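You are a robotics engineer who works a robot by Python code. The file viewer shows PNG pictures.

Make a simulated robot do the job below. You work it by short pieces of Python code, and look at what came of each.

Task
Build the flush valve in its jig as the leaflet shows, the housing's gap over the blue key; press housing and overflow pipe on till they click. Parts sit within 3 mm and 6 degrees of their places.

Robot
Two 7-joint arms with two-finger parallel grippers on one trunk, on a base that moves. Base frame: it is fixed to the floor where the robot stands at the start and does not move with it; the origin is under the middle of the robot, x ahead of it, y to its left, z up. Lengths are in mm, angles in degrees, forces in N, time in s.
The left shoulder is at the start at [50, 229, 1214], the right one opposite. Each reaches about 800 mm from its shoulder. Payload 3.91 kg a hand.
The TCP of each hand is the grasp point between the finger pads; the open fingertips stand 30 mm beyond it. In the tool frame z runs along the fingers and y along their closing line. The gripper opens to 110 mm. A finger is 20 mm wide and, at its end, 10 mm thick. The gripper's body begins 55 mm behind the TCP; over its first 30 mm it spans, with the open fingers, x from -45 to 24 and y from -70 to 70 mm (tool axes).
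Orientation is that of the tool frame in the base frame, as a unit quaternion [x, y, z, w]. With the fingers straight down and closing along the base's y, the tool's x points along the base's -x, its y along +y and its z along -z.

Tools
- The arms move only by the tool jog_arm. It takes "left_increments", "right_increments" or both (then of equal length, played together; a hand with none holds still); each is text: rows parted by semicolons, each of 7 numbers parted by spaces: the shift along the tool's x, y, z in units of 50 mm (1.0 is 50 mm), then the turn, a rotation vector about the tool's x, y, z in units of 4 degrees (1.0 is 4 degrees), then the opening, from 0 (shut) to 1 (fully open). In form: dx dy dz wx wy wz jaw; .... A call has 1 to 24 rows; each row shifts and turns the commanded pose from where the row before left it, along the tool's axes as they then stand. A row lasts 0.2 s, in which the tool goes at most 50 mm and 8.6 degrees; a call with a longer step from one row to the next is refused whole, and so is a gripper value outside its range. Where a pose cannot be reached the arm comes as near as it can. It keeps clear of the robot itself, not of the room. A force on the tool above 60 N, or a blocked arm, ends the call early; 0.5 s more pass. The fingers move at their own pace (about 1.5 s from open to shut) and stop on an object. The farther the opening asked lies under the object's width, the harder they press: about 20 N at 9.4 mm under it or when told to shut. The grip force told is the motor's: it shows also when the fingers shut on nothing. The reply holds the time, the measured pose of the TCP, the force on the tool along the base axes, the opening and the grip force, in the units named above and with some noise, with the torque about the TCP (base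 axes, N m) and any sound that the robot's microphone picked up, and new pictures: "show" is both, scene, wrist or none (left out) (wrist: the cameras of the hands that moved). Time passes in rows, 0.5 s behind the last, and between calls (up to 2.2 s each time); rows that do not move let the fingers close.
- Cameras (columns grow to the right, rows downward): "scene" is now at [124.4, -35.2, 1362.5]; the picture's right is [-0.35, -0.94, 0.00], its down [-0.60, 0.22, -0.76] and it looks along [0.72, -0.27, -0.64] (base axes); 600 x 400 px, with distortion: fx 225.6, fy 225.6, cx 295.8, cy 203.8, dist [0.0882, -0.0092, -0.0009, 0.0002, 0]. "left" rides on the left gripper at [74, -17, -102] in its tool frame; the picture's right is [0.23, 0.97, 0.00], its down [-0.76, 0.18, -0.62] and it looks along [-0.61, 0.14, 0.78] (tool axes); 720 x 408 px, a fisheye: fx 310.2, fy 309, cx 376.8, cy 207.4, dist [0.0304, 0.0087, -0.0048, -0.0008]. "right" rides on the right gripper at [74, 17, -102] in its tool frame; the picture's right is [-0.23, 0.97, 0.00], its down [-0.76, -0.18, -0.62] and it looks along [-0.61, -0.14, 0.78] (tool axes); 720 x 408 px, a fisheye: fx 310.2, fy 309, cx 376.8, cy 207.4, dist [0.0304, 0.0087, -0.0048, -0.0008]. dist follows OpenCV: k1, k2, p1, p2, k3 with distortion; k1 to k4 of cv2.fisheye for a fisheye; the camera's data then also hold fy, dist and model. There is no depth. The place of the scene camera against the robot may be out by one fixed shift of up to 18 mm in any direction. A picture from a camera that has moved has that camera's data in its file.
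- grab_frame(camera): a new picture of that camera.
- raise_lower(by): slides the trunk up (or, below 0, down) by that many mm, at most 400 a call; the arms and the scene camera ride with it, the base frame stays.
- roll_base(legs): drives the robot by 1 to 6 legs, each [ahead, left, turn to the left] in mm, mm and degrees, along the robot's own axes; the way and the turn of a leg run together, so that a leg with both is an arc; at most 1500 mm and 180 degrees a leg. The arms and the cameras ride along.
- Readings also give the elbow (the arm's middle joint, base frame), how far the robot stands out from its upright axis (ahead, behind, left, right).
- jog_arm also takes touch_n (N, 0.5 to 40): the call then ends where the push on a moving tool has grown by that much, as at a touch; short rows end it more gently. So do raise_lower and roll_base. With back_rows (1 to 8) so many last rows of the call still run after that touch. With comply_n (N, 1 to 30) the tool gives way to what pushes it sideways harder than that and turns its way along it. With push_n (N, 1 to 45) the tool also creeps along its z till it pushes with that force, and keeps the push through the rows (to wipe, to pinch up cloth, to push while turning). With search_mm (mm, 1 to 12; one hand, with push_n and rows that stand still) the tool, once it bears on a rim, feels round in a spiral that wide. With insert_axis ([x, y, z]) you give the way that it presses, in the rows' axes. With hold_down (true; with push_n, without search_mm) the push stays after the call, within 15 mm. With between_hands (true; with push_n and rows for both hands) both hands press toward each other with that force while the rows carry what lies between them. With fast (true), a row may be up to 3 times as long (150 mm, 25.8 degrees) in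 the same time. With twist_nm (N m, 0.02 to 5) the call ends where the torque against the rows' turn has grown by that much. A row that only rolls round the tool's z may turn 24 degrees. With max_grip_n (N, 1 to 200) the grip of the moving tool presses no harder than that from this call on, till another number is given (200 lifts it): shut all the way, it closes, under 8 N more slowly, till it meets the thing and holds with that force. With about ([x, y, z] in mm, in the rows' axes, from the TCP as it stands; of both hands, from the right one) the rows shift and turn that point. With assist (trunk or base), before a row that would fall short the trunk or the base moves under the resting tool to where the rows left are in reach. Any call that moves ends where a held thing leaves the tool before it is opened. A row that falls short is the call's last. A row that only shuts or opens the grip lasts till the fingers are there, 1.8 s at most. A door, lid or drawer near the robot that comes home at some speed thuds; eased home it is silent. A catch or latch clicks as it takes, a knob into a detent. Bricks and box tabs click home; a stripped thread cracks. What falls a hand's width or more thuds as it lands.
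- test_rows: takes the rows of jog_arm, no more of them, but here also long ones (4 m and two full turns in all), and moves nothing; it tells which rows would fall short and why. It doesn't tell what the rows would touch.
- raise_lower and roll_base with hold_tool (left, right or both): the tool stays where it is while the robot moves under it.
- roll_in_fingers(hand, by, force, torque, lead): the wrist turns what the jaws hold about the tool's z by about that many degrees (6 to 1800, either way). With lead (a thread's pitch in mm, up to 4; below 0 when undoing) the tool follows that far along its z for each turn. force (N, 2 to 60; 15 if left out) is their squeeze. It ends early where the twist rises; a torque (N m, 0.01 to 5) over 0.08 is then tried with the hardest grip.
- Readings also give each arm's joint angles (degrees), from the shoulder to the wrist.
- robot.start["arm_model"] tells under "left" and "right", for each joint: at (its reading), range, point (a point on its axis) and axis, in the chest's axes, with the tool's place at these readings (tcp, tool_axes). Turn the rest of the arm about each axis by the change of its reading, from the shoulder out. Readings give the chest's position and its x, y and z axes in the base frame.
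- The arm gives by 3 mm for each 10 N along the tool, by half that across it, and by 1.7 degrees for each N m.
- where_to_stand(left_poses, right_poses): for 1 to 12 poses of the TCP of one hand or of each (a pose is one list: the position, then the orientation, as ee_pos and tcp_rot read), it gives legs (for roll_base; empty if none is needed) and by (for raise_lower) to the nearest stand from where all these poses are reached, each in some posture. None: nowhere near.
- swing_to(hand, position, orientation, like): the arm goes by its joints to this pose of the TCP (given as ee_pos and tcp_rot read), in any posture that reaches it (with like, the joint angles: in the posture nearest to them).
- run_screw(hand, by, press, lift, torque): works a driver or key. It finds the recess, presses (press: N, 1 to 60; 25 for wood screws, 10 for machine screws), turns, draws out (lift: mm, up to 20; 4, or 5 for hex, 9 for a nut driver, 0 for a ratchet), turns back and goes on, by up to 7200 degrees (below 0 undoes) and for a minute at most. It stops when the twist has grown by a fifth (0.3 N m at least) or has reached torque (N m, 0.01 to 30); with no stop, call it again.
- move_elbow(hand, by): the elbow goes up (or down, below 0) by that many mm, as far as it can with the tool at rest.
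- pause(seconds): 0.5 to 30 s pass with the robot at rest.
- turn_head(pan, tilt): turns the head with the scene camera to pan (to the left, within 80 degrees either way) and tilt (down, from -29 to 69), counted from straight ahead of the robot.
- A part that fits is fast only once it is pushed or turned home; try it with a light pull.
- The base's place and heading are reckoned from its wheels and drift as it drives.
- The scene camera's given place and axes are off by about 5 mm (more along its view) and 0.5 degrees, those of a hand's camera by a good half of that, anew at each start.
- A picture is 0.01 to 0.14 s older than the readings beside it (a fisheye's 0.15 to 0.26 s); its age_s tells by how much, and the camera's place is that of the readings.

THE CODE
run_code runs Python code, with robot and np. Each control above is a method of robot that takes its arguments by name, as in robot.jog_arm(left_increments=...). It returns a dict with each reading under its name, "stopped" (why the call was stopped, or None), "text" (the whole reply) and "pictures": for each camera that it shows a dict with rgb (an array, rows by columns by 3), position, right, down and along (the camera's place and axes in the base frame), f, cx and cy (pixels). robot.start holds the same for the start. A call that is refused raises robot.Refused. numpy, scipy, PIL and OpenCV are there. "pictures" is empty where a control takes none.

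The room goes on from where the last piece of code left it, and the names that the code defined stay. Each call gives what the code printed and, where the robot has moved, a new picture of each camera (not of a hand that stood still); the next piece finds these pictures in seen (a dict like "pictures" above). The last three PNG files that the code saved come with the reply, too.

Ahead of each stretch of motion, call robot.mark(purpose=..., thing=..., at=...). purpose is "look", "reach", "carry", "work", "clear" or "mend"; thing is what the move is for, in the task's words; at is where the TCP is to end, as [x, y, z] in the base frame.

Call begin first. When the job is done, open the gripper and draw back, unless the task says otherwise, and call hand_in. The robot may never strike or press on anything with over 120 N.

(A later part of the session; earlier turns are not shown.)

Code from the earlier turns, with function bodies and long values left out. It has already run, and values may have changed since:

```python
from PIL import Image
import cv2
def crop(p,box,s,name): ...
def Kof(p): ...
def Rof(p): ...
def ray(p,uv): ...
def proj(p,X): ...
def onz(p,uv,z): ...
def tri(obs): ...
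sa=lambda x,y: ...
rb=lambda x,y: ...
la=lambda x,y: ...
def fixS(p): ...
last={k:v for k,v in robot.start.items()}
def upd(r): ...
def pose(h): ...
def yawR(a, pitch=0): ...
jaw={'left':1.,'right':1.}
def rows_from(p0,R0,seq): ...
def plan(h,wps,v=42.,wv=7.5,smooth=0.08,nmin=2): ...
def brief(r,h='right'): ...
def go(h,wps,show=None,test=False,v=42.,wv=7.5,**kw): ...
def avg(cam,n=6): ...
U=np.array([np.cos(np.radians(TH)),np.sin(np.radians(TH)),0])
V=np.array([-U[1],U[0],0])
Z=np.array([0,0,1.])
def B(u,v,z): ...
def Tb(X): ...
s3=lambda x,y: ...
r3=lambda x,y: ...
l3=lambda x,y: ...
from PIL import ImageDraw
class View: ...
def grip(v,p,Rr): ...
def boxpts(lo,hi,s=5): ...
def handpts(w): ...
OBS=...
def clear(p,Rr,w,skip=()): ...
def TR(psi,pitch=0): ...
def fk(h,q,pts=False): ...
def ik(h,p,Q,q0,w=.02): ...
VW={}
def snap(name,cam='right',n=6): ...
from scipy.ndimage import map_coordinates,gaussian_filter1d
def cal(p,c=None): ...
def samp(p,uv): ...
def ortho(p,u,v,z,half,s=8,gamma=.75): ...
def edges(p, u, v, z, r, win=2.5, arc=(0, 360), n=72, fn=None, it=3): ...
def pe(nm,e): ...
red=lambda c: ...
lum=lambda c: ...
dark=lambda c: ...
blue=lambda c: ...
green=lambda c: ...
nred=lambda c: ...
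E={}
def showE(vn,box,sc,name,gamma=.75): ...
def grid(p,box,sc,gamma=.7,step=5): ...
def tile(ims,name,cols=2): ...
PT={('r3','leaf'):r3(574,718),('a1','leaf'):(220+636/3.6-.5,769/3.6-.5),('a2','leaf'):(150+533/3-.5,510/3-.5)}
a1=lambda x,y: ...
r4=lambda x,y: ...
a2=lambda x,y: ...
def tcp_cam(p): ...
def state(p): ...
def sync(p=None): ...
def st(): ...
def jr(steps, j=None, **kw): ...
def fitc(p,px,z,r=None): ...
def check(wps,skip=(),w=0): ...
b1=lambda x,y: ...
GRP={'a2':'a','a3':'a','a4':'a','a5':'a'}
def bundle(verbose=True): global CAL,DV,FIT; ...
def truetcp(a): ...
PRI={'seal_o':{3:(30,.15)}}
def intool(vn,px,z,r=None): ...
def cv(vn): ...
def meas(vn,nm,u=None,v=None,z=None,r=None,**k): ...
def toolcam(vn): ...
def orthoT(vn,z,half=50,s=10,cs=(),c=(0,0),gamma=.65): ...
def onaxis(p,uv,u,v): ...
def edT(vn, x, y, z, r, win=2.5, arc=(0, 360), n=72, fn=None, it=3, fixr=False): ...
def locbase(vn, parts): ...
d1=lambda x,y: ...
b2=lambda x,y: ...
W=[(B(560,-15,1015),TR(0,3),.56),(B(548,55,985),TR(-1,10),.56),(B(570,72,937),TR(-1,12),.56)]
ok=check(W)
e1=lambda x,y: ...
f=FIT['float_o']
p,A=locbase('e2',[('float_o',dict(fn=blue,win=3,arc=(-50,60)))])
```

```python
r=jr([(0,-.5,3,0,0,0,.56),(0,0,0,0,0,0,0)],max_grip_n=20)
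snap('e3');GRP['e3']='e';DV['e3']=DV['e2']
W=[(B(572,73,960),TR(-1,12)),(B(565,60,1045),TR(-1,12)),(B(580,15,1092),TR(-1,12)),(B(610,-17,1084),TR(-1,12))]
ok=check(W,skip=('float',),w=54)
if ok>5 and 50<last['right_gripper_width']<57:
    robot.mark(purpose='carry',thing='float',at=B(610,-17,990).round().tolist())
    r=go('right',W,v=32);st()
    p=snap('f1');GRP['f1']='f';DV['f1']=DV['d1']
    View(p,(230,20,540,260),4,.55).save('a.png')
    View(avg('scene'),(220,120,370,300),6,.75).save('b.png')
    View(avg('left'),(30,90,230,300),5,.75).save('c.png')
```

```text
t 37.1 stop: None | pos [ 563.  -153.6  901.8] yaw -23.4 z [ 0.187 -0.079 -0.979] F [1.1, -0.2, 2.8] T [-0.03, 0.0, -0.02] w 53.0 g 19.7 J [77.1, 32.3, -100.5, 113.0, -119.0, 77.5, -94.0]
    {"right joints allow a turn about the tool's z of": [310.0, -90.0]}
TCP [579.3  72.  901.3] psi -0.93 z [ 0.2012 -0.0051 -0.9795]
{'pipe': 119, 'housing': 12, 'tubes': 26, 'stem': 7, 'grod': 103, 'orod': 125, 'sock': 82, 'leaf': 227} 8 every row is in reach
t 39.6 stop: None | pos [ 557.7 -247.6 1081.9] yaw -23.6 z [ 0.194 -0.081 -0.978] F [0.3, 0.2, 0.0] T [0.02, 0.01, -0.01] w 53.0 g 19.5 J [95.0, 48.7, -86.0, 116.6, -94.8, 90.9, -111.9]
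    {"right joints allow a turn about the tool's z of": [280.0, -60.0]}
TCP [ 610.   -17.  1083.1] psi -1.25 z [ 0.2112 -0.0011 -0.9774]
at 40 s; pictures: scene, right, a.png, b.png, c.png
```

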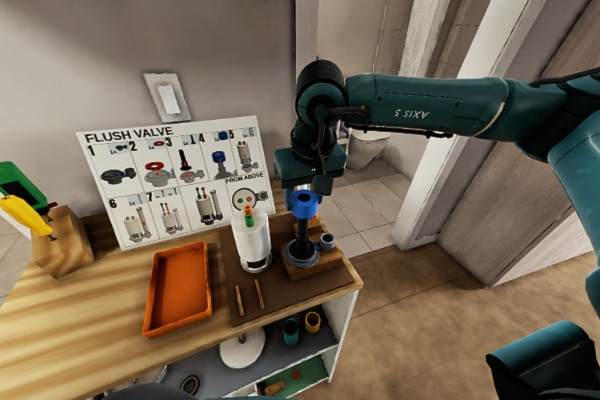

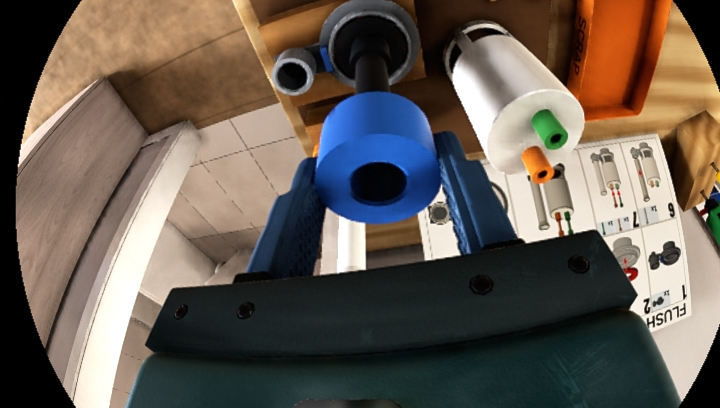

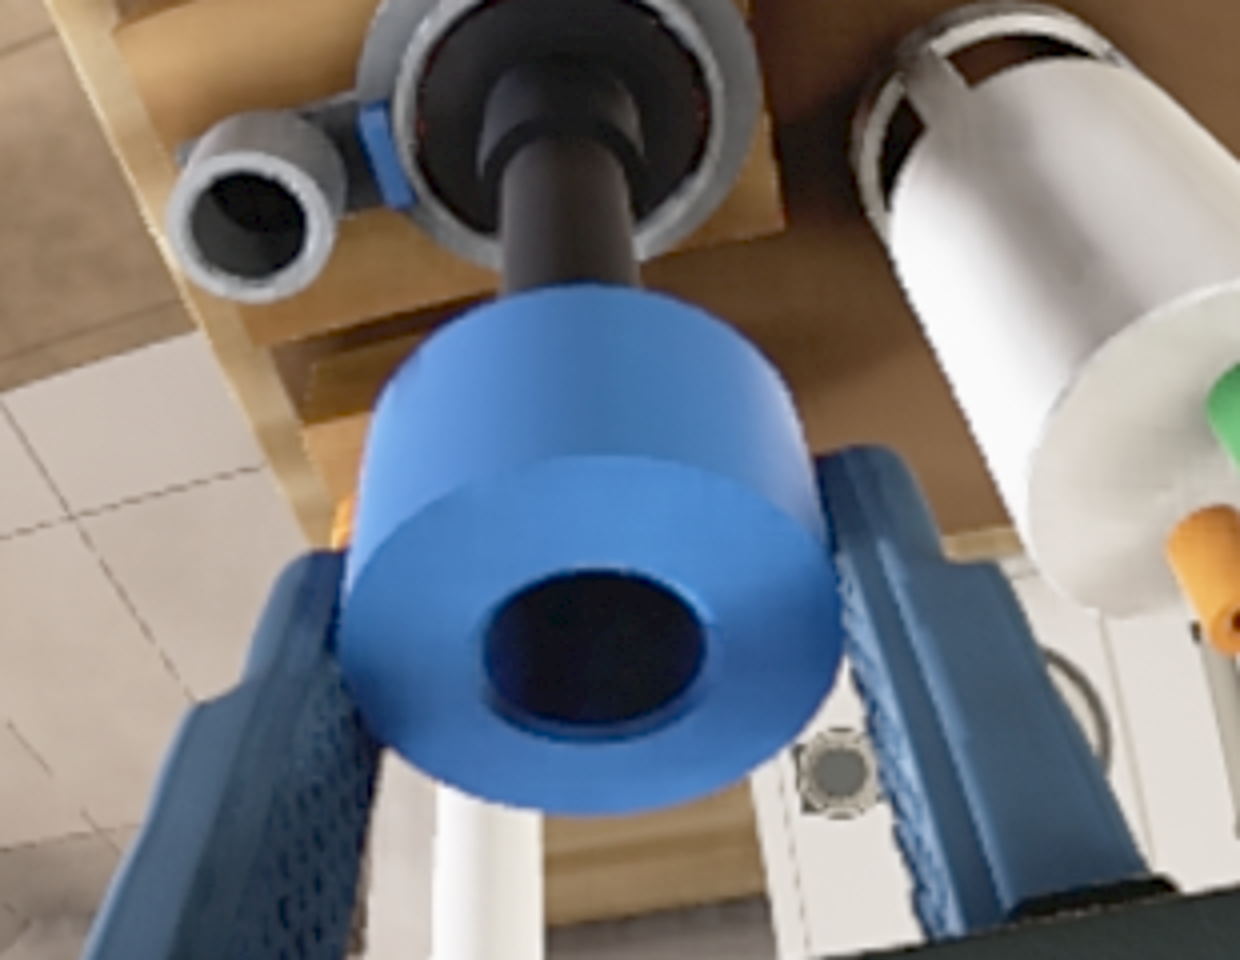

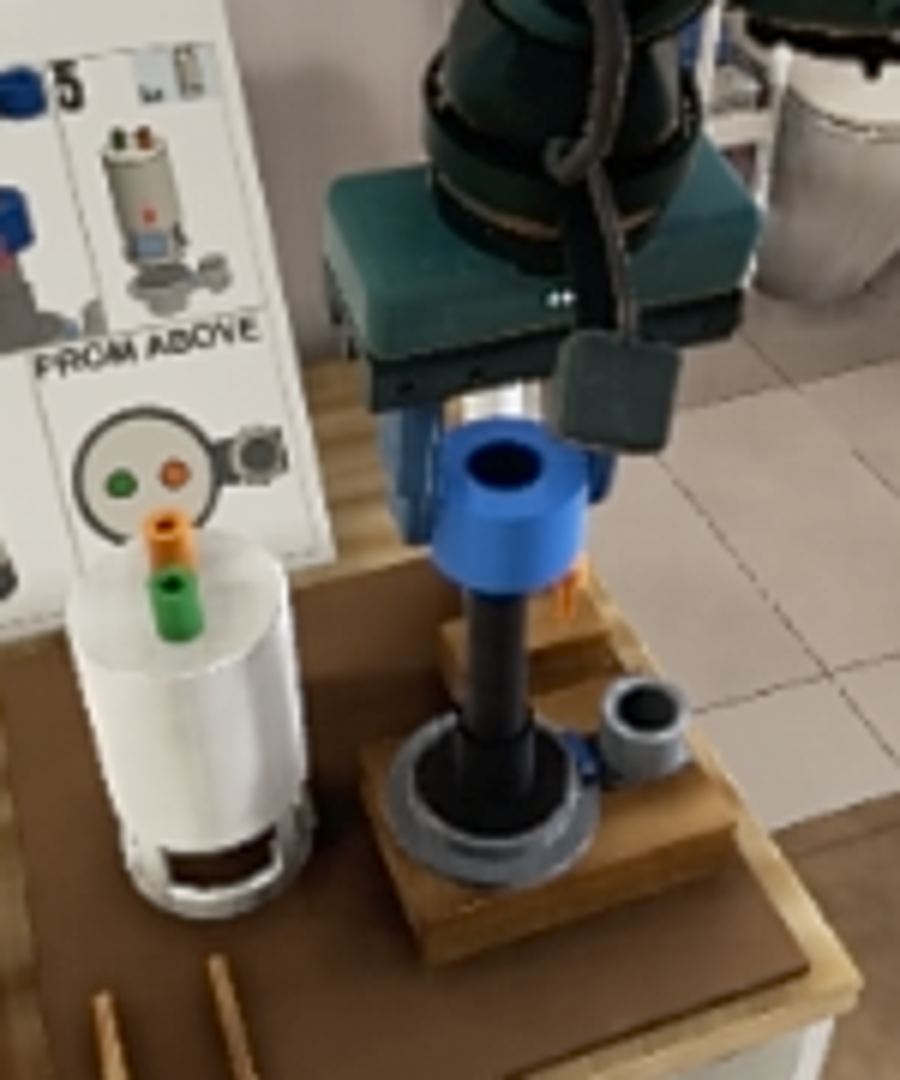

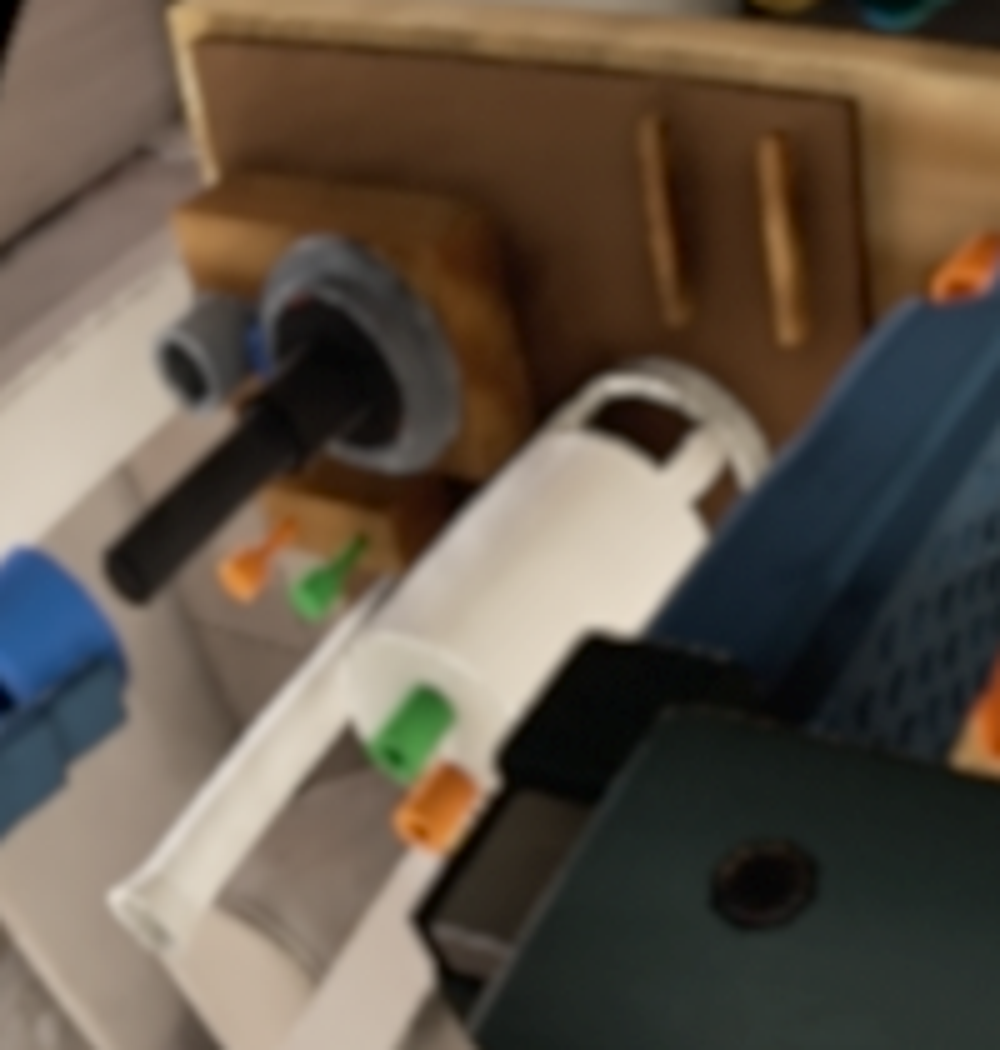

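```python
f1=lambda x,y:(230+x/4-.5,20+y/4-.5)
meas('f1','sock_o',fn=blue,arc=(-90,90),win=3.5)
meas('f1','flange',fn=blue,win=3.5,arc=(30,140))
PT[('f1','bBL')]=f1(783,231)
PRI['float_o']={3:(26.8,.15)}
meas('f1','gtube',646.3,93.4,1025,8,fn=green,arc=(-70,130),win=3.5)
meas('d1','gtube',646.3,93.4,1025,8,fn=green,arc=(-50,130),win=3.5)
meas('c1','gtube',647,92.4,1025,8,fn=green,arc=(140,330),win=3.5)
meas('c1','otube',678,88,1025,8,fn=lambda c:c[:,0]-c[:,2],arc=(170,350),win=3.5)
meas('f1','otube',678,88.4,1025,8,fn=lambda c:c[:,0]-c[:,2],arc=(-70,120),win=3.5)
meas('c1','htop',663,90.5,1004,38,fn=lum,arc=(-100,-10),win=3.5)
meas('f1','htop',663,90.5,1004,38,arc=(40,110),win=3.5)
E.pop(('f1','htop'))
bundle()
p,A=truetcp('f1');q=cv('f1')
c,_=fitc(q,[f1(340,655),f1(590,457),f1(845,620),f1(600,812)],1068);print(c)
for z in (1066,1068,1070): pe('held top',edges(q,c[0],c[1],z,c[2],fn=blue,arc=(-70,60),win=2.5))
for z in (1030,1033,1036): pe('held bottom',edges(q,c[0],c[1],z,26.6,fn=blue,arc=(110,240),win=2.5))
v=showE('f1',(250,0,600,240),3.6,'a.png')
```

```text
f1 sock_o u 617.98 v -86.69 r 18.43 z 919.6 n 65 rms 0.14
f1 flange u 620.05 v -20.66 r 47.23 z 891.1 n 68 rms 0.24
f1 gtube u 650.54 v 93.04 r 8.35 z 1025.0 n 72 rms 0.08
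d1 gtube u 646.18 v 92.68 r 8.31 z 1025.0 n 72 rms 0.07
c1 gtube u 646.77 v 91.40 r 8.44 z 1025.0 n 72 rms 0.05
c1 otube u 678.48 v 86.84 r 8.47 z 1025.0 n 72 rms 0.04
f1 otube u 682.34 v 88.74 r 8.73 z 1025.0 n 72 rms 0.17
c1 htop u 663.35 v 90.17 r 38.83 z 1004.0 n 72 rms 0.11
f1 htop u 664.27 v 87.66 r 41.27 z 1004.0 n 59 rms 0.20
cost 90.6 CAL [-0.31 -0.64  4.15  0.2  -0.07 -0.68  9.61 29.55  0.31] [0.5  0.55 0.86 0.18 0.17 0.11 0.13 0.49 0.26] cam in tool [ 71.73  16.23 -98.36]
flange [616.22 -16.95 892.91  44.51] [1.09 0.89 1.63 0.23]
float_i [581.5   71.45 888.98  12.11] [1.07 1.03 1.67 0.1 ]
float_o [581.46  71.53 890.92  26.91] [1.07 1.02 1.58 0.13]
gtube [ 646.8    92.74 1024.96    8.33] [1.26 1.08 1.47 0.13]
hole [616.   -16.84 896.78  19.73] [1.1  0.89 1.62 0.16]
otube [ 678.23   88.49 1025.03    8.47] [1.41 1.07 1.48 0.15]
rim_i [616.08 -16.96 904.83  30.94] [1.09 0.89 1.62 0.2 ]
seal_i [764.18   7.73 864.69  12.88] [1.57 1.09 1.84 0.09]
seal_o [764.17   7.79 864.58  29.94] [1.56 1.1  1.78 0.13]
sock_i [614.58 -84.61 919.54  13.07] [1.11 0.94 1.61 0.1 ]
sock_o [614.62 -84.52 920.95  18.01] [1.11 0.94 1.61 0.14]
bBL [661.3  27.3 890. ]
bFL [572.3  29.2 890. ]
blk [714.8 -31.8 892.5]
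blk2 [ 684.7 -104.5  890.5]
leaf [819.9 -10.  850.7]
matBR [ 796.9 -118.8  856. ]
a1 true tcp [ 617.1  -24.7 1089.2] minus told [ 0.5  0.7 -1.7] z [-0.0037 -0.0012] told [ 0.0009 -0.0006]
a2 true tcp [767.1  16.  947.6] minus told [-0.6  0.  -1. ] z [-0.005  -0.0042] told [-0.0021 -0.003 ]
a3 true tcp [764.2  11.1 902.5] minus told [ 0.2  0.8 -1.4] z [-0.0014  0.0032] told [0.0013 0.0037]
a4 true tcp [764.   10.3 889.9] minus told [-0.3 -0.4 -2. ] z [-0.0024  0.0037] told [0.0006 0.0052]
b1 true tcp [617.7 -16.7 963.3] minus told [2.6 0.1 3. ] z [ 0.0049 -0.0027] told [ 0.0026 -0.0054]
b2 true tcp [615.4 -16.7 940.1] minus told [ 1.  -0.6  1.7] z [ 0.0012 -0.0002] told [-0.0003 -0.0011]
b3 true tcp [616.2 -16.  940.6] minus told [ 1.7 -0.2  2.2] z [0.0027 0.0004] told [ 0.0008 -0.0014]
c1 true tcp [ 757.5  125.9 1016. ] minus told [-0.5  0.6 -1.1] z [-0.0002 -0.0012] told [ 0.0006 -0.0027]
d1 true tcp [ 613.4  -18.7 1026.6] minus told [0.4 0.7 1. ] z [ 0.0037 -0.0015] told [0.0031 0.0005]
e1 true tcp [568.5  70.5 939.5] minus told [-1.2 -3.6  2.9] z [ 0.2023 -0.0016] told [ 0.2017 -0.0004]
f1 true tcp [ 608.6  -15.5 1082.1] minus told [-1.4  1.5 -1. ] z [ 0.2058 -0.    ] told [ 0.2112 -0.0011]
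r3 true tcp [ 476.  -118.5 1169.2] minus told [-0.1 -0.4 -1.6] z [ 0.0031 -0.0015] told [0.0003 0.0008]
[614.85 -16.47  27.87]
held top u 617.95 v -16.69 r 28.14 z 1066.0 n 72 rms 0.13
held top u 615.91 v -16.30 r 27.56 z 1068.0 n 72 rms 0.13
held top u 613.87 v -15.92 r 26.99 z 1070.0 n 72 rms 0.13
held bottom u 618.59 v -16.96 r 29.44 z 1030.0 n 72 rms 0.07
held bottom u 616.34 v -16.53 r 28.78 z 1033.0 n 72 rms 0.07
held bottom u 614.09 v -16.11 r 28.12 z 1036.0 n 72 rms 0.07
at 40 s; pictures: a.png
```

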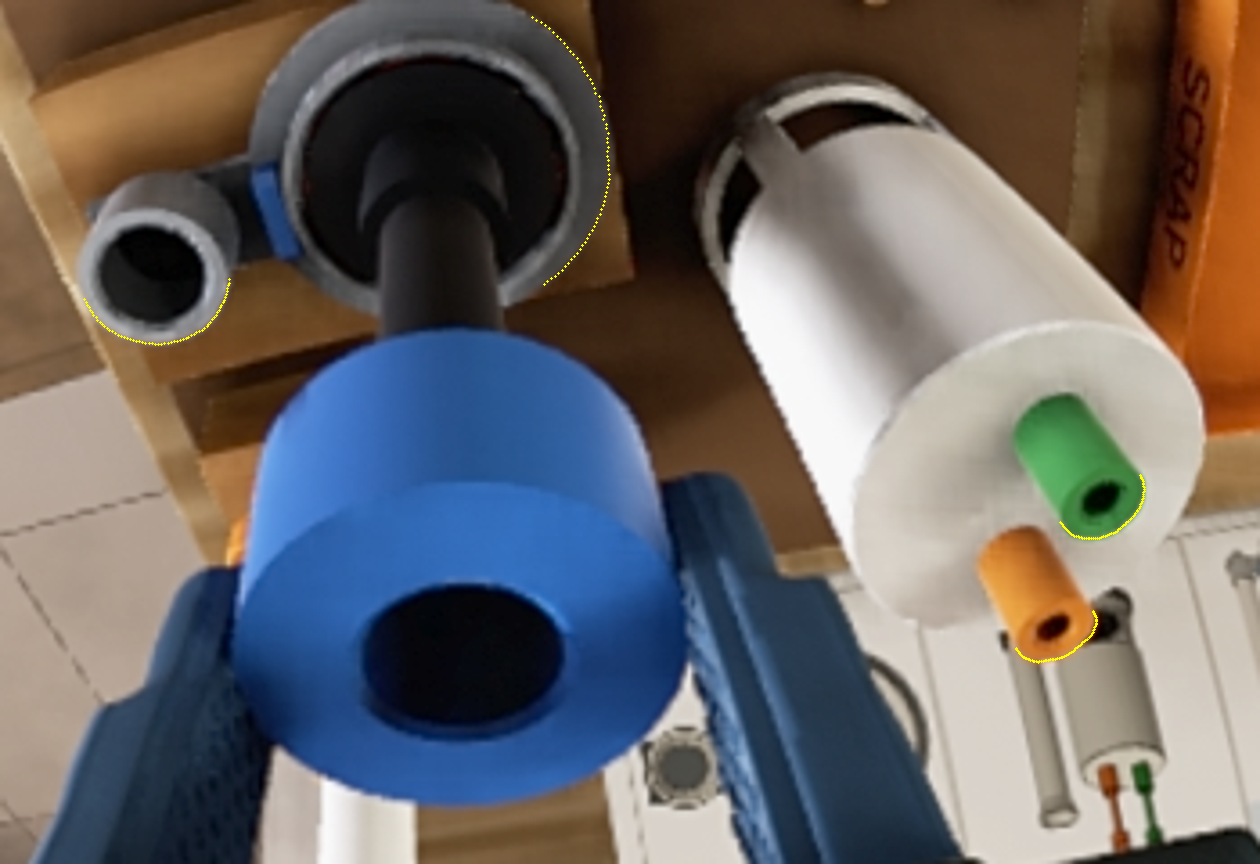

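```python
def side(p,u,v,z0,z1,half=50,s=6,gamma=.7):
    # upright picture in the plane through (u,v) that faces the camera
    c=B(u,v,0);d=c-p['position'];d[2]=0;d/=np.linalg.norm(d);rt=np.cross(d,Z)
    g=(np.arange(int(2*half*s))+.5)/s-half;zz=z1-(np.arange(int((z1-z0)*s))+.5)/s
    X=c+g[None,:,None]*rt+zz[:,None,None]*Z
    uv=proj(p,X.reshape(-1,3)).reshape(len(zz),len(g),2).astype(np.float32)
    a=cv2.remap(p['rgb'],uv[...,0],uv[...,1],cv2.INTER_CUBIC);im=Image.fromarray((255*(a/255.)**gamma).astype(np.uint8));dd=ImageDraw.Draw(im)
    for z in range(int(z0//10*10+10),int(z1),10):
        dd.text((2,(z1-z)*s-5),str(z),fill='yellow')
        for x in range(-40,41,10): dd.ellipse([(half+x)*s-1,(z1-z)*s-1,(half+x)*s+1,(z1-z)*s+1],fill='yellow')
    print('right in table axes',np.round([rt@U,rt@V],2));return im,a,g,zz
Lf=avg('left');im,a,g,zz=side(Lf,616,-17,900,1080)
def mid(a,g,zz,z,c,r,fn,w=5):
    row=fn(a[np.abs(zz-z)<3].astype(float).mean(0));d=gaussian_filter1d(row,3,order=1)
    l=np.where(np.abs(g-(c-r))<w)[0];rr=np.where(np.abs(g-(c+r))<w)[0];x0=g[l[np.argmax(d[l])]];x1=g[rr[np.argmin(d[rr])]];print('z',z,'left %.1f right %.1f mid %.2f'%(x0,x1,(x0+x1)/2))
for z in (960,980,1000): mid(a,g,zz,z,0,11,dark,7)
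for z in (1040,1050,1060): mid(a,g,zz,z,0,27,blue,8)
im2=side(fixS(avg('scene')),616,-17,900,1080)[0]
tile([im,im2],'a.png')
```

```text
right in table axes [-0.84 -0.55]
z 960 left -14.6 right 6.1 mid -4.25
z 980 left -14.4 right 6.1 mid -4.17
z 1000 left -14.2 right 6.2 mid -4.00
z 1040 left -26.6 right 26.1 mid -0.25
z 1050 left -32.4 right 26.2 mid -3.08
z 1060 left -31.1 right 26.6 mid -2.25
right in table axes [-0.39 -0.92]
at 40 s; pictures: a.png
```

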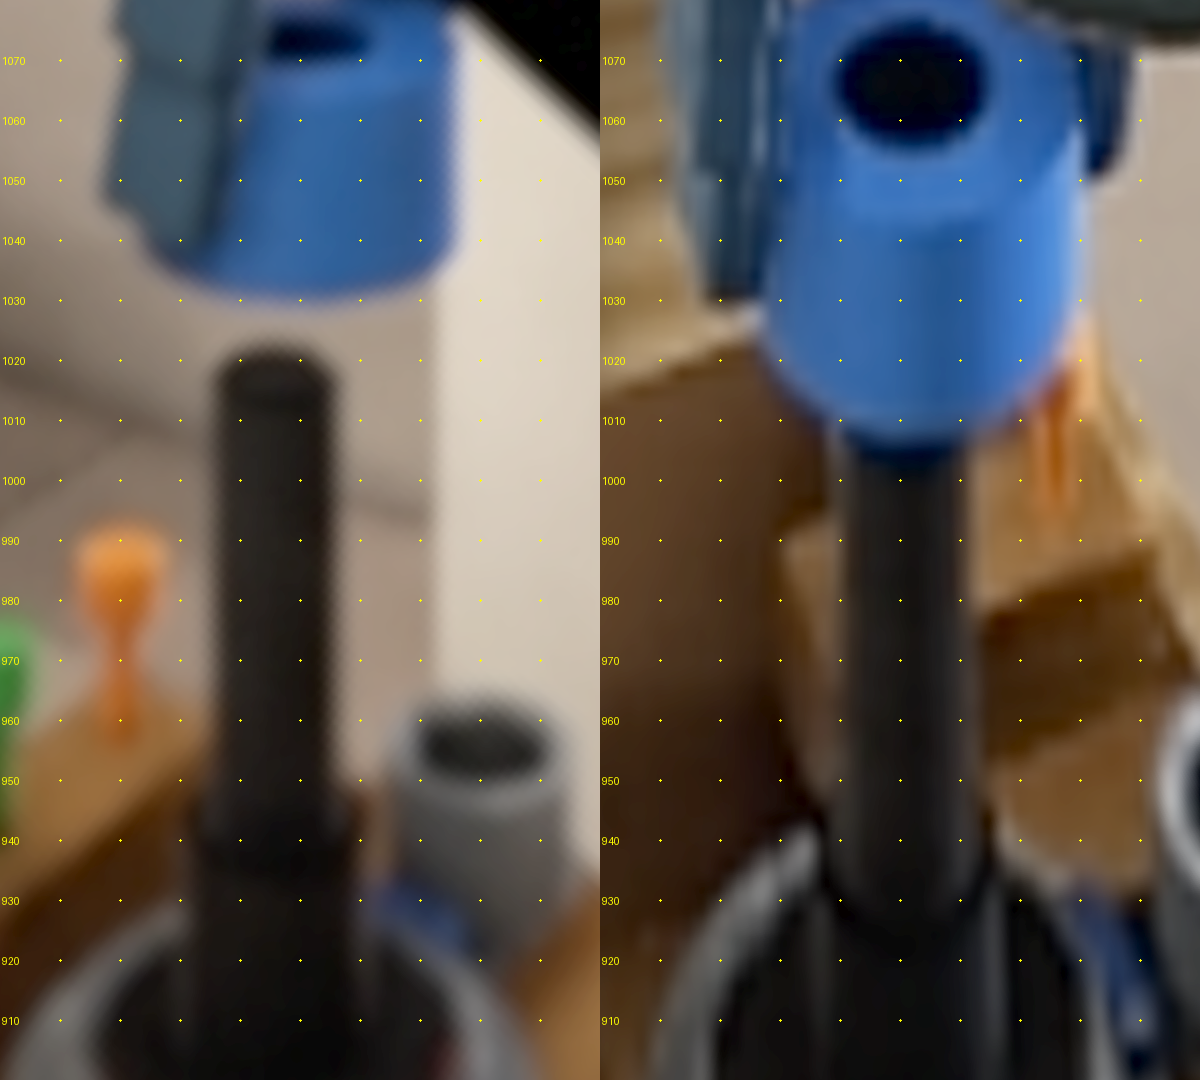

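```python
def wr(steps,**kw):
    # steps in table axes (du,dv,dz)
    A=pose('right')[1];return jr([tuple(A.inv().apply(B(*s[:3]))) for s in steps],**kw)
im,a,g,zz=side(cv('f1'),616,-17,900,1080)
for z in (950,960): mid(a,g,zz,z,0,11,dark,5)
for z in (1030,1040): mid(a,g,zz,z,0,27,blue,5)
r=wr([(1.6,-.2,-3),(1.6,-.2,-5),(.6,0,-4)])
snap('f2');GRP['f2']='f';DV['f2']=DV['f1']
im1,a,g,zz=side(avg('left'),616,-17,940,1080)
for z in (980,995): mid(a,g,zz,z,-4,11,dark,7)
for z in (1029,1040): mid(a,g,zz,z,-4,27,blue,5)
locbase('f2',[('sock_o',dict(fn=blue,arc=(-90,90),win=3.5)),('gtube',dict(fn=green,arc=(-70,130),win=3.5))])
im2,a,g,zz=side(cv('f2'),616,-17,940,1080)
for z in (1020,1028): mid(a,g,zz,z,0,27,blue,5)
for z in (1056,1059): pe('held top',edges(cv('f2'),616,-17,z,27,fn=blue,arc=(-70,60),win=3.5))
tile([im1,im2],'a.png')
```

```text
right in table axes [-0.19 -0.98]
z 950 left -10.2 right 9.6 mid -0.33
z 960 left -13.6 right 9.8 mid -1.92
z 1030 left -30.4 right 29.2 mid -0.58
z 1040 left -30.2 right 29.4 mid -0.42
t 40.5 stop: None | pos [ 560.8 -250.1 1070.2] yaw -23.6 z [ 0.194 -0.081 -0.978] F [0.1, -0.6, -0.7] T [0.03, -0.01, -0.01] w 53.0 g 20.2 J [93.8, 48.5, -86.7, 115.9, -96.3, 89.6, -112.3]
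    {"right joints allow a turn about the tool's z of": [280.0, -60.0]}
TCP [ 613.9  -17.6 1071.9] psi -1.22 z [ 0.2113 -0.0014 -0.9774]
right in table axes [-0.84 -0.55]
z 980 left -14.4 right 6.2 mid -4.08
z 995 left -14.2 right 6.2 mid -4.00
z 1029 left -28.1 right 21.9 mid -3.08
z 1040 left -35.9 right 22.9 mid -6.50
shift [ 1.6 -0.7  2.3] cost 5.1 [(65, 0.11), (72, 0.07)] true tcp [ 614.2  -16.7 1073.2] base in tool [ 32.66  -1.05 159.87]
right in table axes [-0.19 -0.98]
z 1020 left -28.6 right 27.8 mid -0.42
z 1028 left -28.4 right 27.8 mid -0.33
held top u 608.80 v -14.45 r 34.25 z 1056.0 n 16 rms 0.24
held top u 621.69 v -17.60 r 27.51 z 1059.0 n 72 rms 0.14
at 41 s; pictures: scene, right, a.png
```

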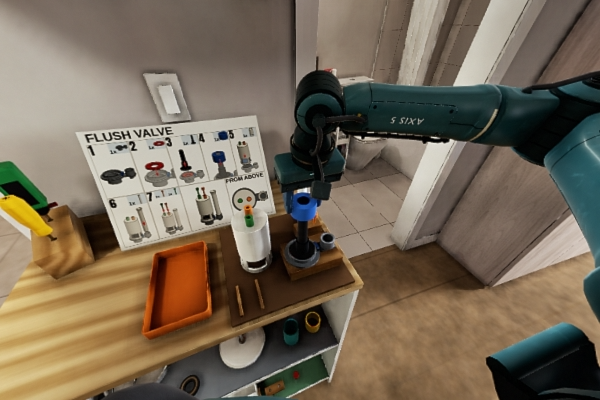

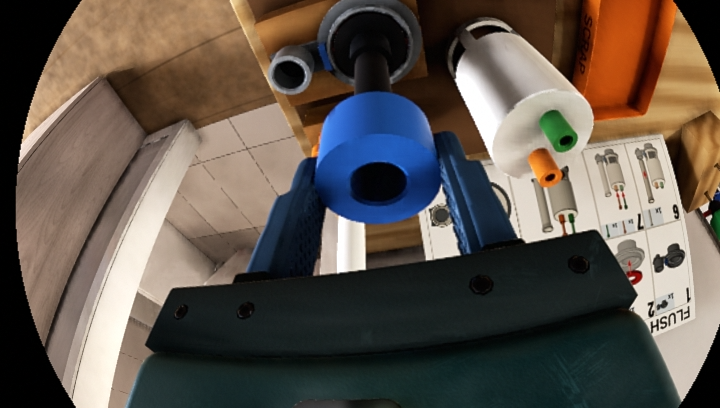

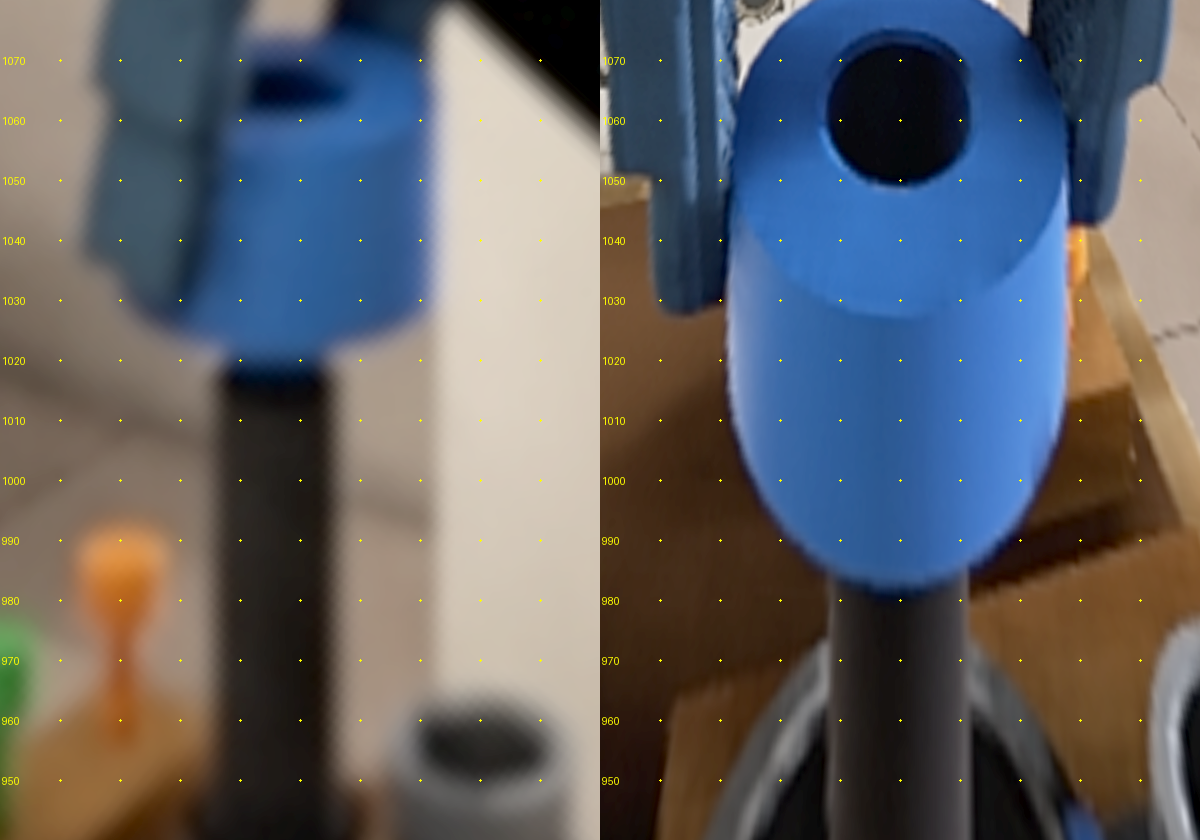

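```python
r=wr([(0,0,-3)]*6+[(0,0,-10)]*6+[(0,0,-1.5)]*10,touch_n=4)
snap('f3');GRP['f3']='f';DV['f3']=DV['f2']
im1,a,g,zz=side(avg('left'),616,-17,890,1050)
tile([im1,side(fixS(avg('scene')),616,-17,890,1050)[0]],'a.png')
View(VW['f3'],(230,20,540,260),4,.55).save('b.png')
```

```text
t 46.4 stop: stopped in row 21 (right hand): the force on the tool changed by as much as was asked; the commanded pose now lies on the row's line, as far along as the tool got | pos [ 560.  -249.   983.1] yaw -23.6 z [ 0.194 -0.081 -0.978] F [0.4, 0.9, 0.0] T [-0.01, 0.02, 0.02] w 53.0 g 20.0 J [85.3, 48.5, -93.3, 115.8, -107.2, 80.6, -110.5]
    {"right joints allow a turn about the tool's z of": [290.0, -60.0], 'stopped in row 21 (right hand)': "the force on the tool changed by as much as was asked; the commanded pose now lies on the row's line, as far along as the tool got"}
TCP [613.8 -17.9 984.3] psi -1.22 z [ 0.2113 -0.001  -0.9774]
right in table axes [-0.84 -0.55]
right in table axes [-0.39 -0.92]
at 46 s; pictures: scene, right, a.png, b.png
```

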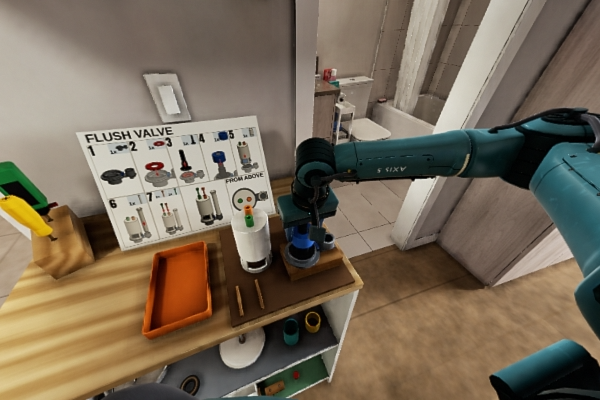

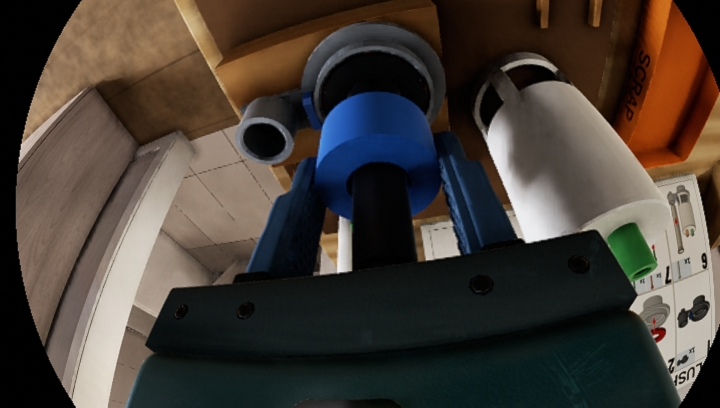

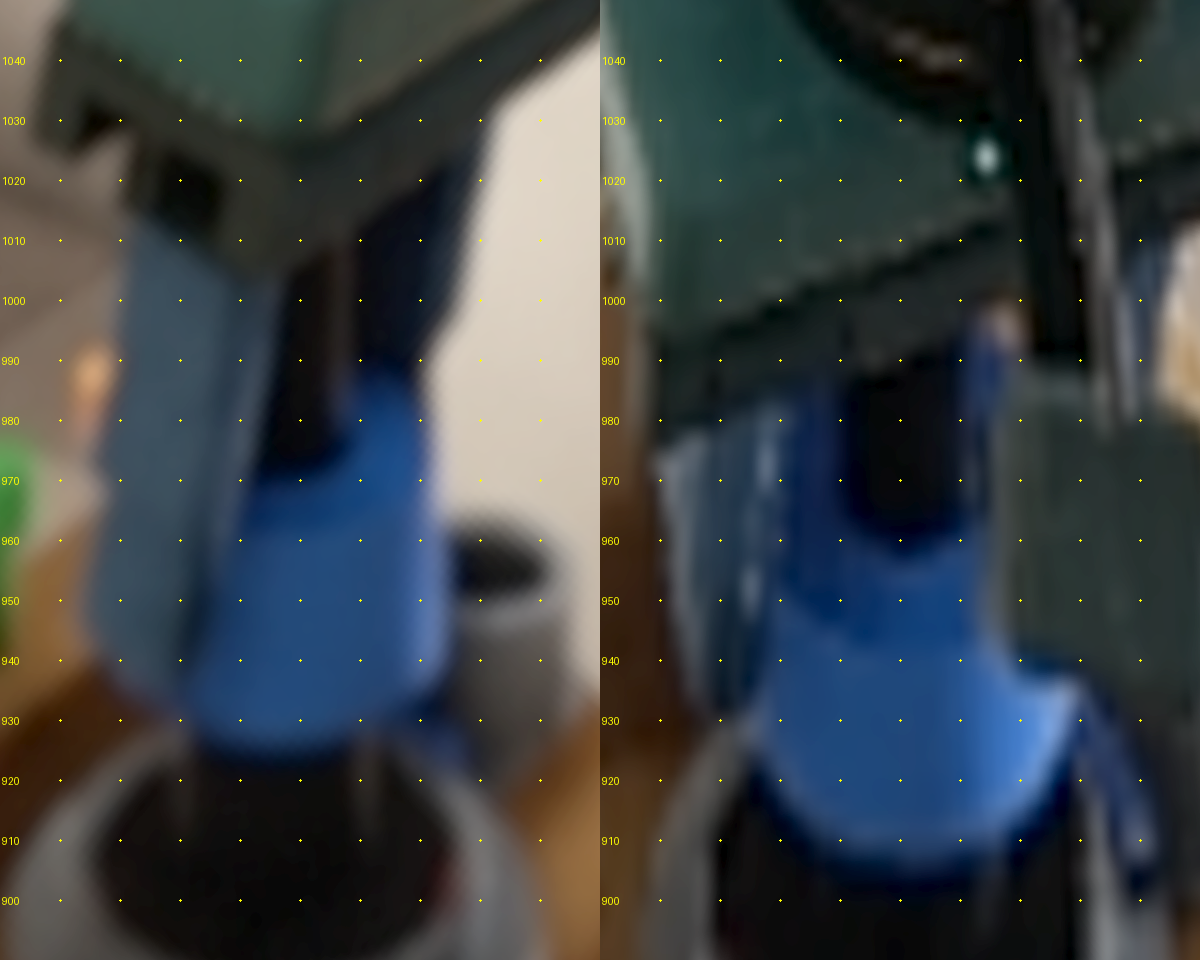

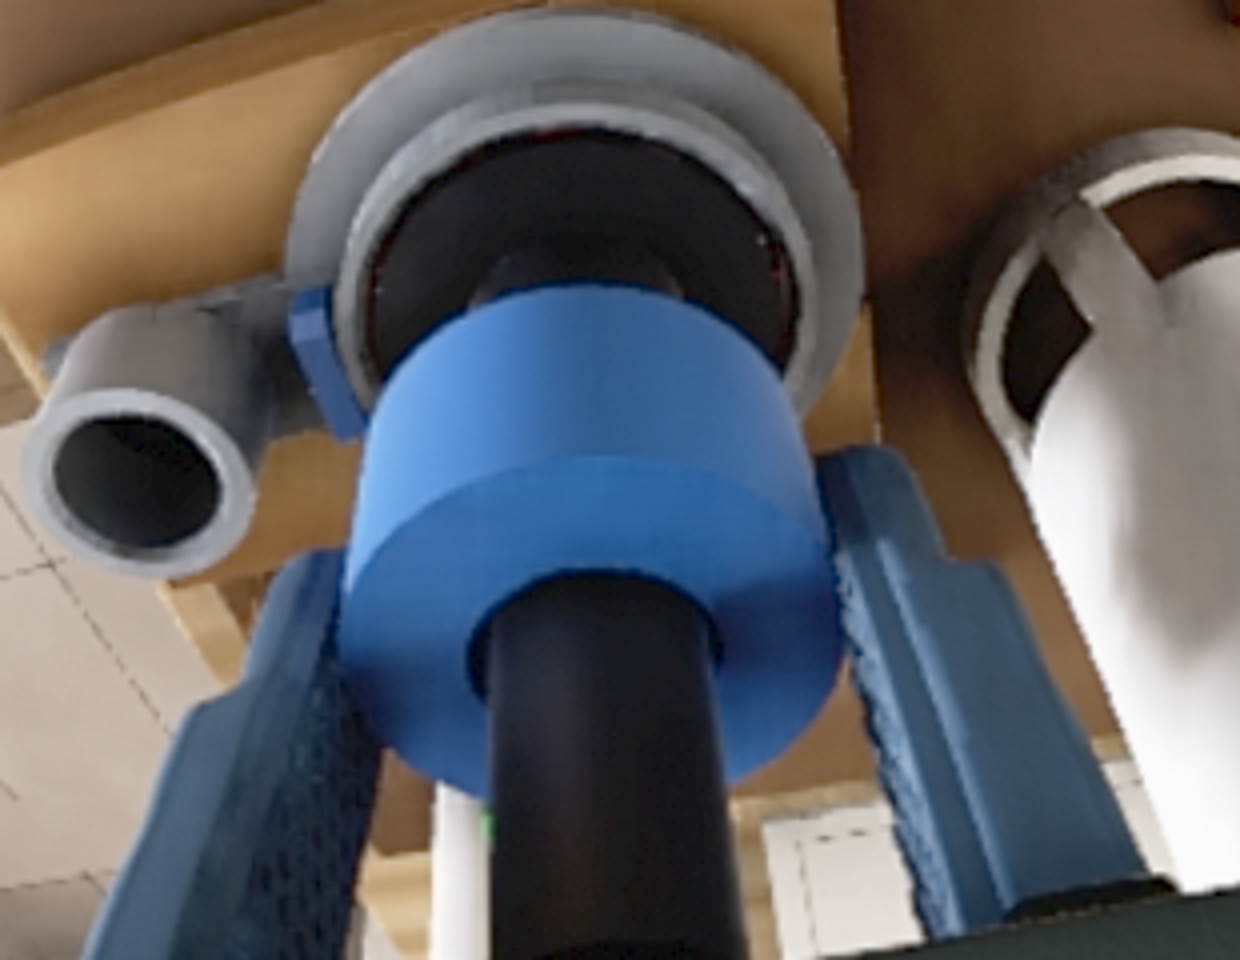

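```python
OBS['float']=(616,-17,27,976)
W=[(B(611,-17,1050),TR(2,9),.7),(B(630,20,1085),TR(14,4),.8),(B(662.5,90.5,1066),TR(30,0),.85)]
jaw['right']=.62;ok=check(W,skip=('float',));jaw['right']=0
if ok>5:
    robot.mark(purpose='clear',thing='float',at=B(611,-17,1050).round().tolist())
    r=jr([(0,0,0)],j=.62)
    robot.mark(purpose='reach',thing='housing',at=B(662.5,90.5,980).round().tolist())
    r=go('right',W,v=36);st()
    p=snap('g1');GRP['g1']='g';DV['g1']=np.zeros(6)
    tile([orthoT('g1',62,48,6.5,cs=[(0,0,38)],gamma=1),orthoT('g1',41,48,6.5,gamma=1)],'a.png')
    View(avg('scene'),(220,150,370,300),6,.75).save('b.png')
```

```text
{'pipe': 95, 'housing': 27, 'tubes': 18, 'stem': 20, 'grod': 71, 'orod': 75, 'sock': 35, 'leaf': 176} 7 every row is in reach
t 46.9 stop: None | pos [ 560.  -249.1  983. ] yaw -23.6 z [ 0.194 -0.081 -0.978] F [-0.3, 0.4, 0.6] T [-0.01, -0.02, -0.02] w 67.7 g 0.1 J [85.2, 48.5, -93.3, 115.8, -107.2, 80.6, -110.5]
    {'left_mean force': [0.1, -0.2, -0.47], 'right_mean force': [-0.03, -0.11, 0.09], "right joints allow a turn about the tool's z of": [290.0, -60.0]}
TCP [613.7 -17.9 984.3] psi -1.23 z [ 0.2112 -0.001  -0.9774]
t 48.9 stop: None | pos [ 645.5 -167.1 1064.3] yaw 7.3 z [-0.004 -0.002 -1.   ] F [-0.6, -0.2, 0.0] T [0.03, 0.0, 0.02] w 93.1 g 0.1 J [92.8, 23.0, -87.0, 87.8, -87.6, 94.4, -145.7]
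    {"right joints allow a turn about the tool's z of": [320.0, -20.0]}
TCP [ 660.    92.1 1064.4] psi 29.87 z [-0.0011 -0.0043 -1.    ]
at 49 s; pictures: scene, right, a.png, b.png
```

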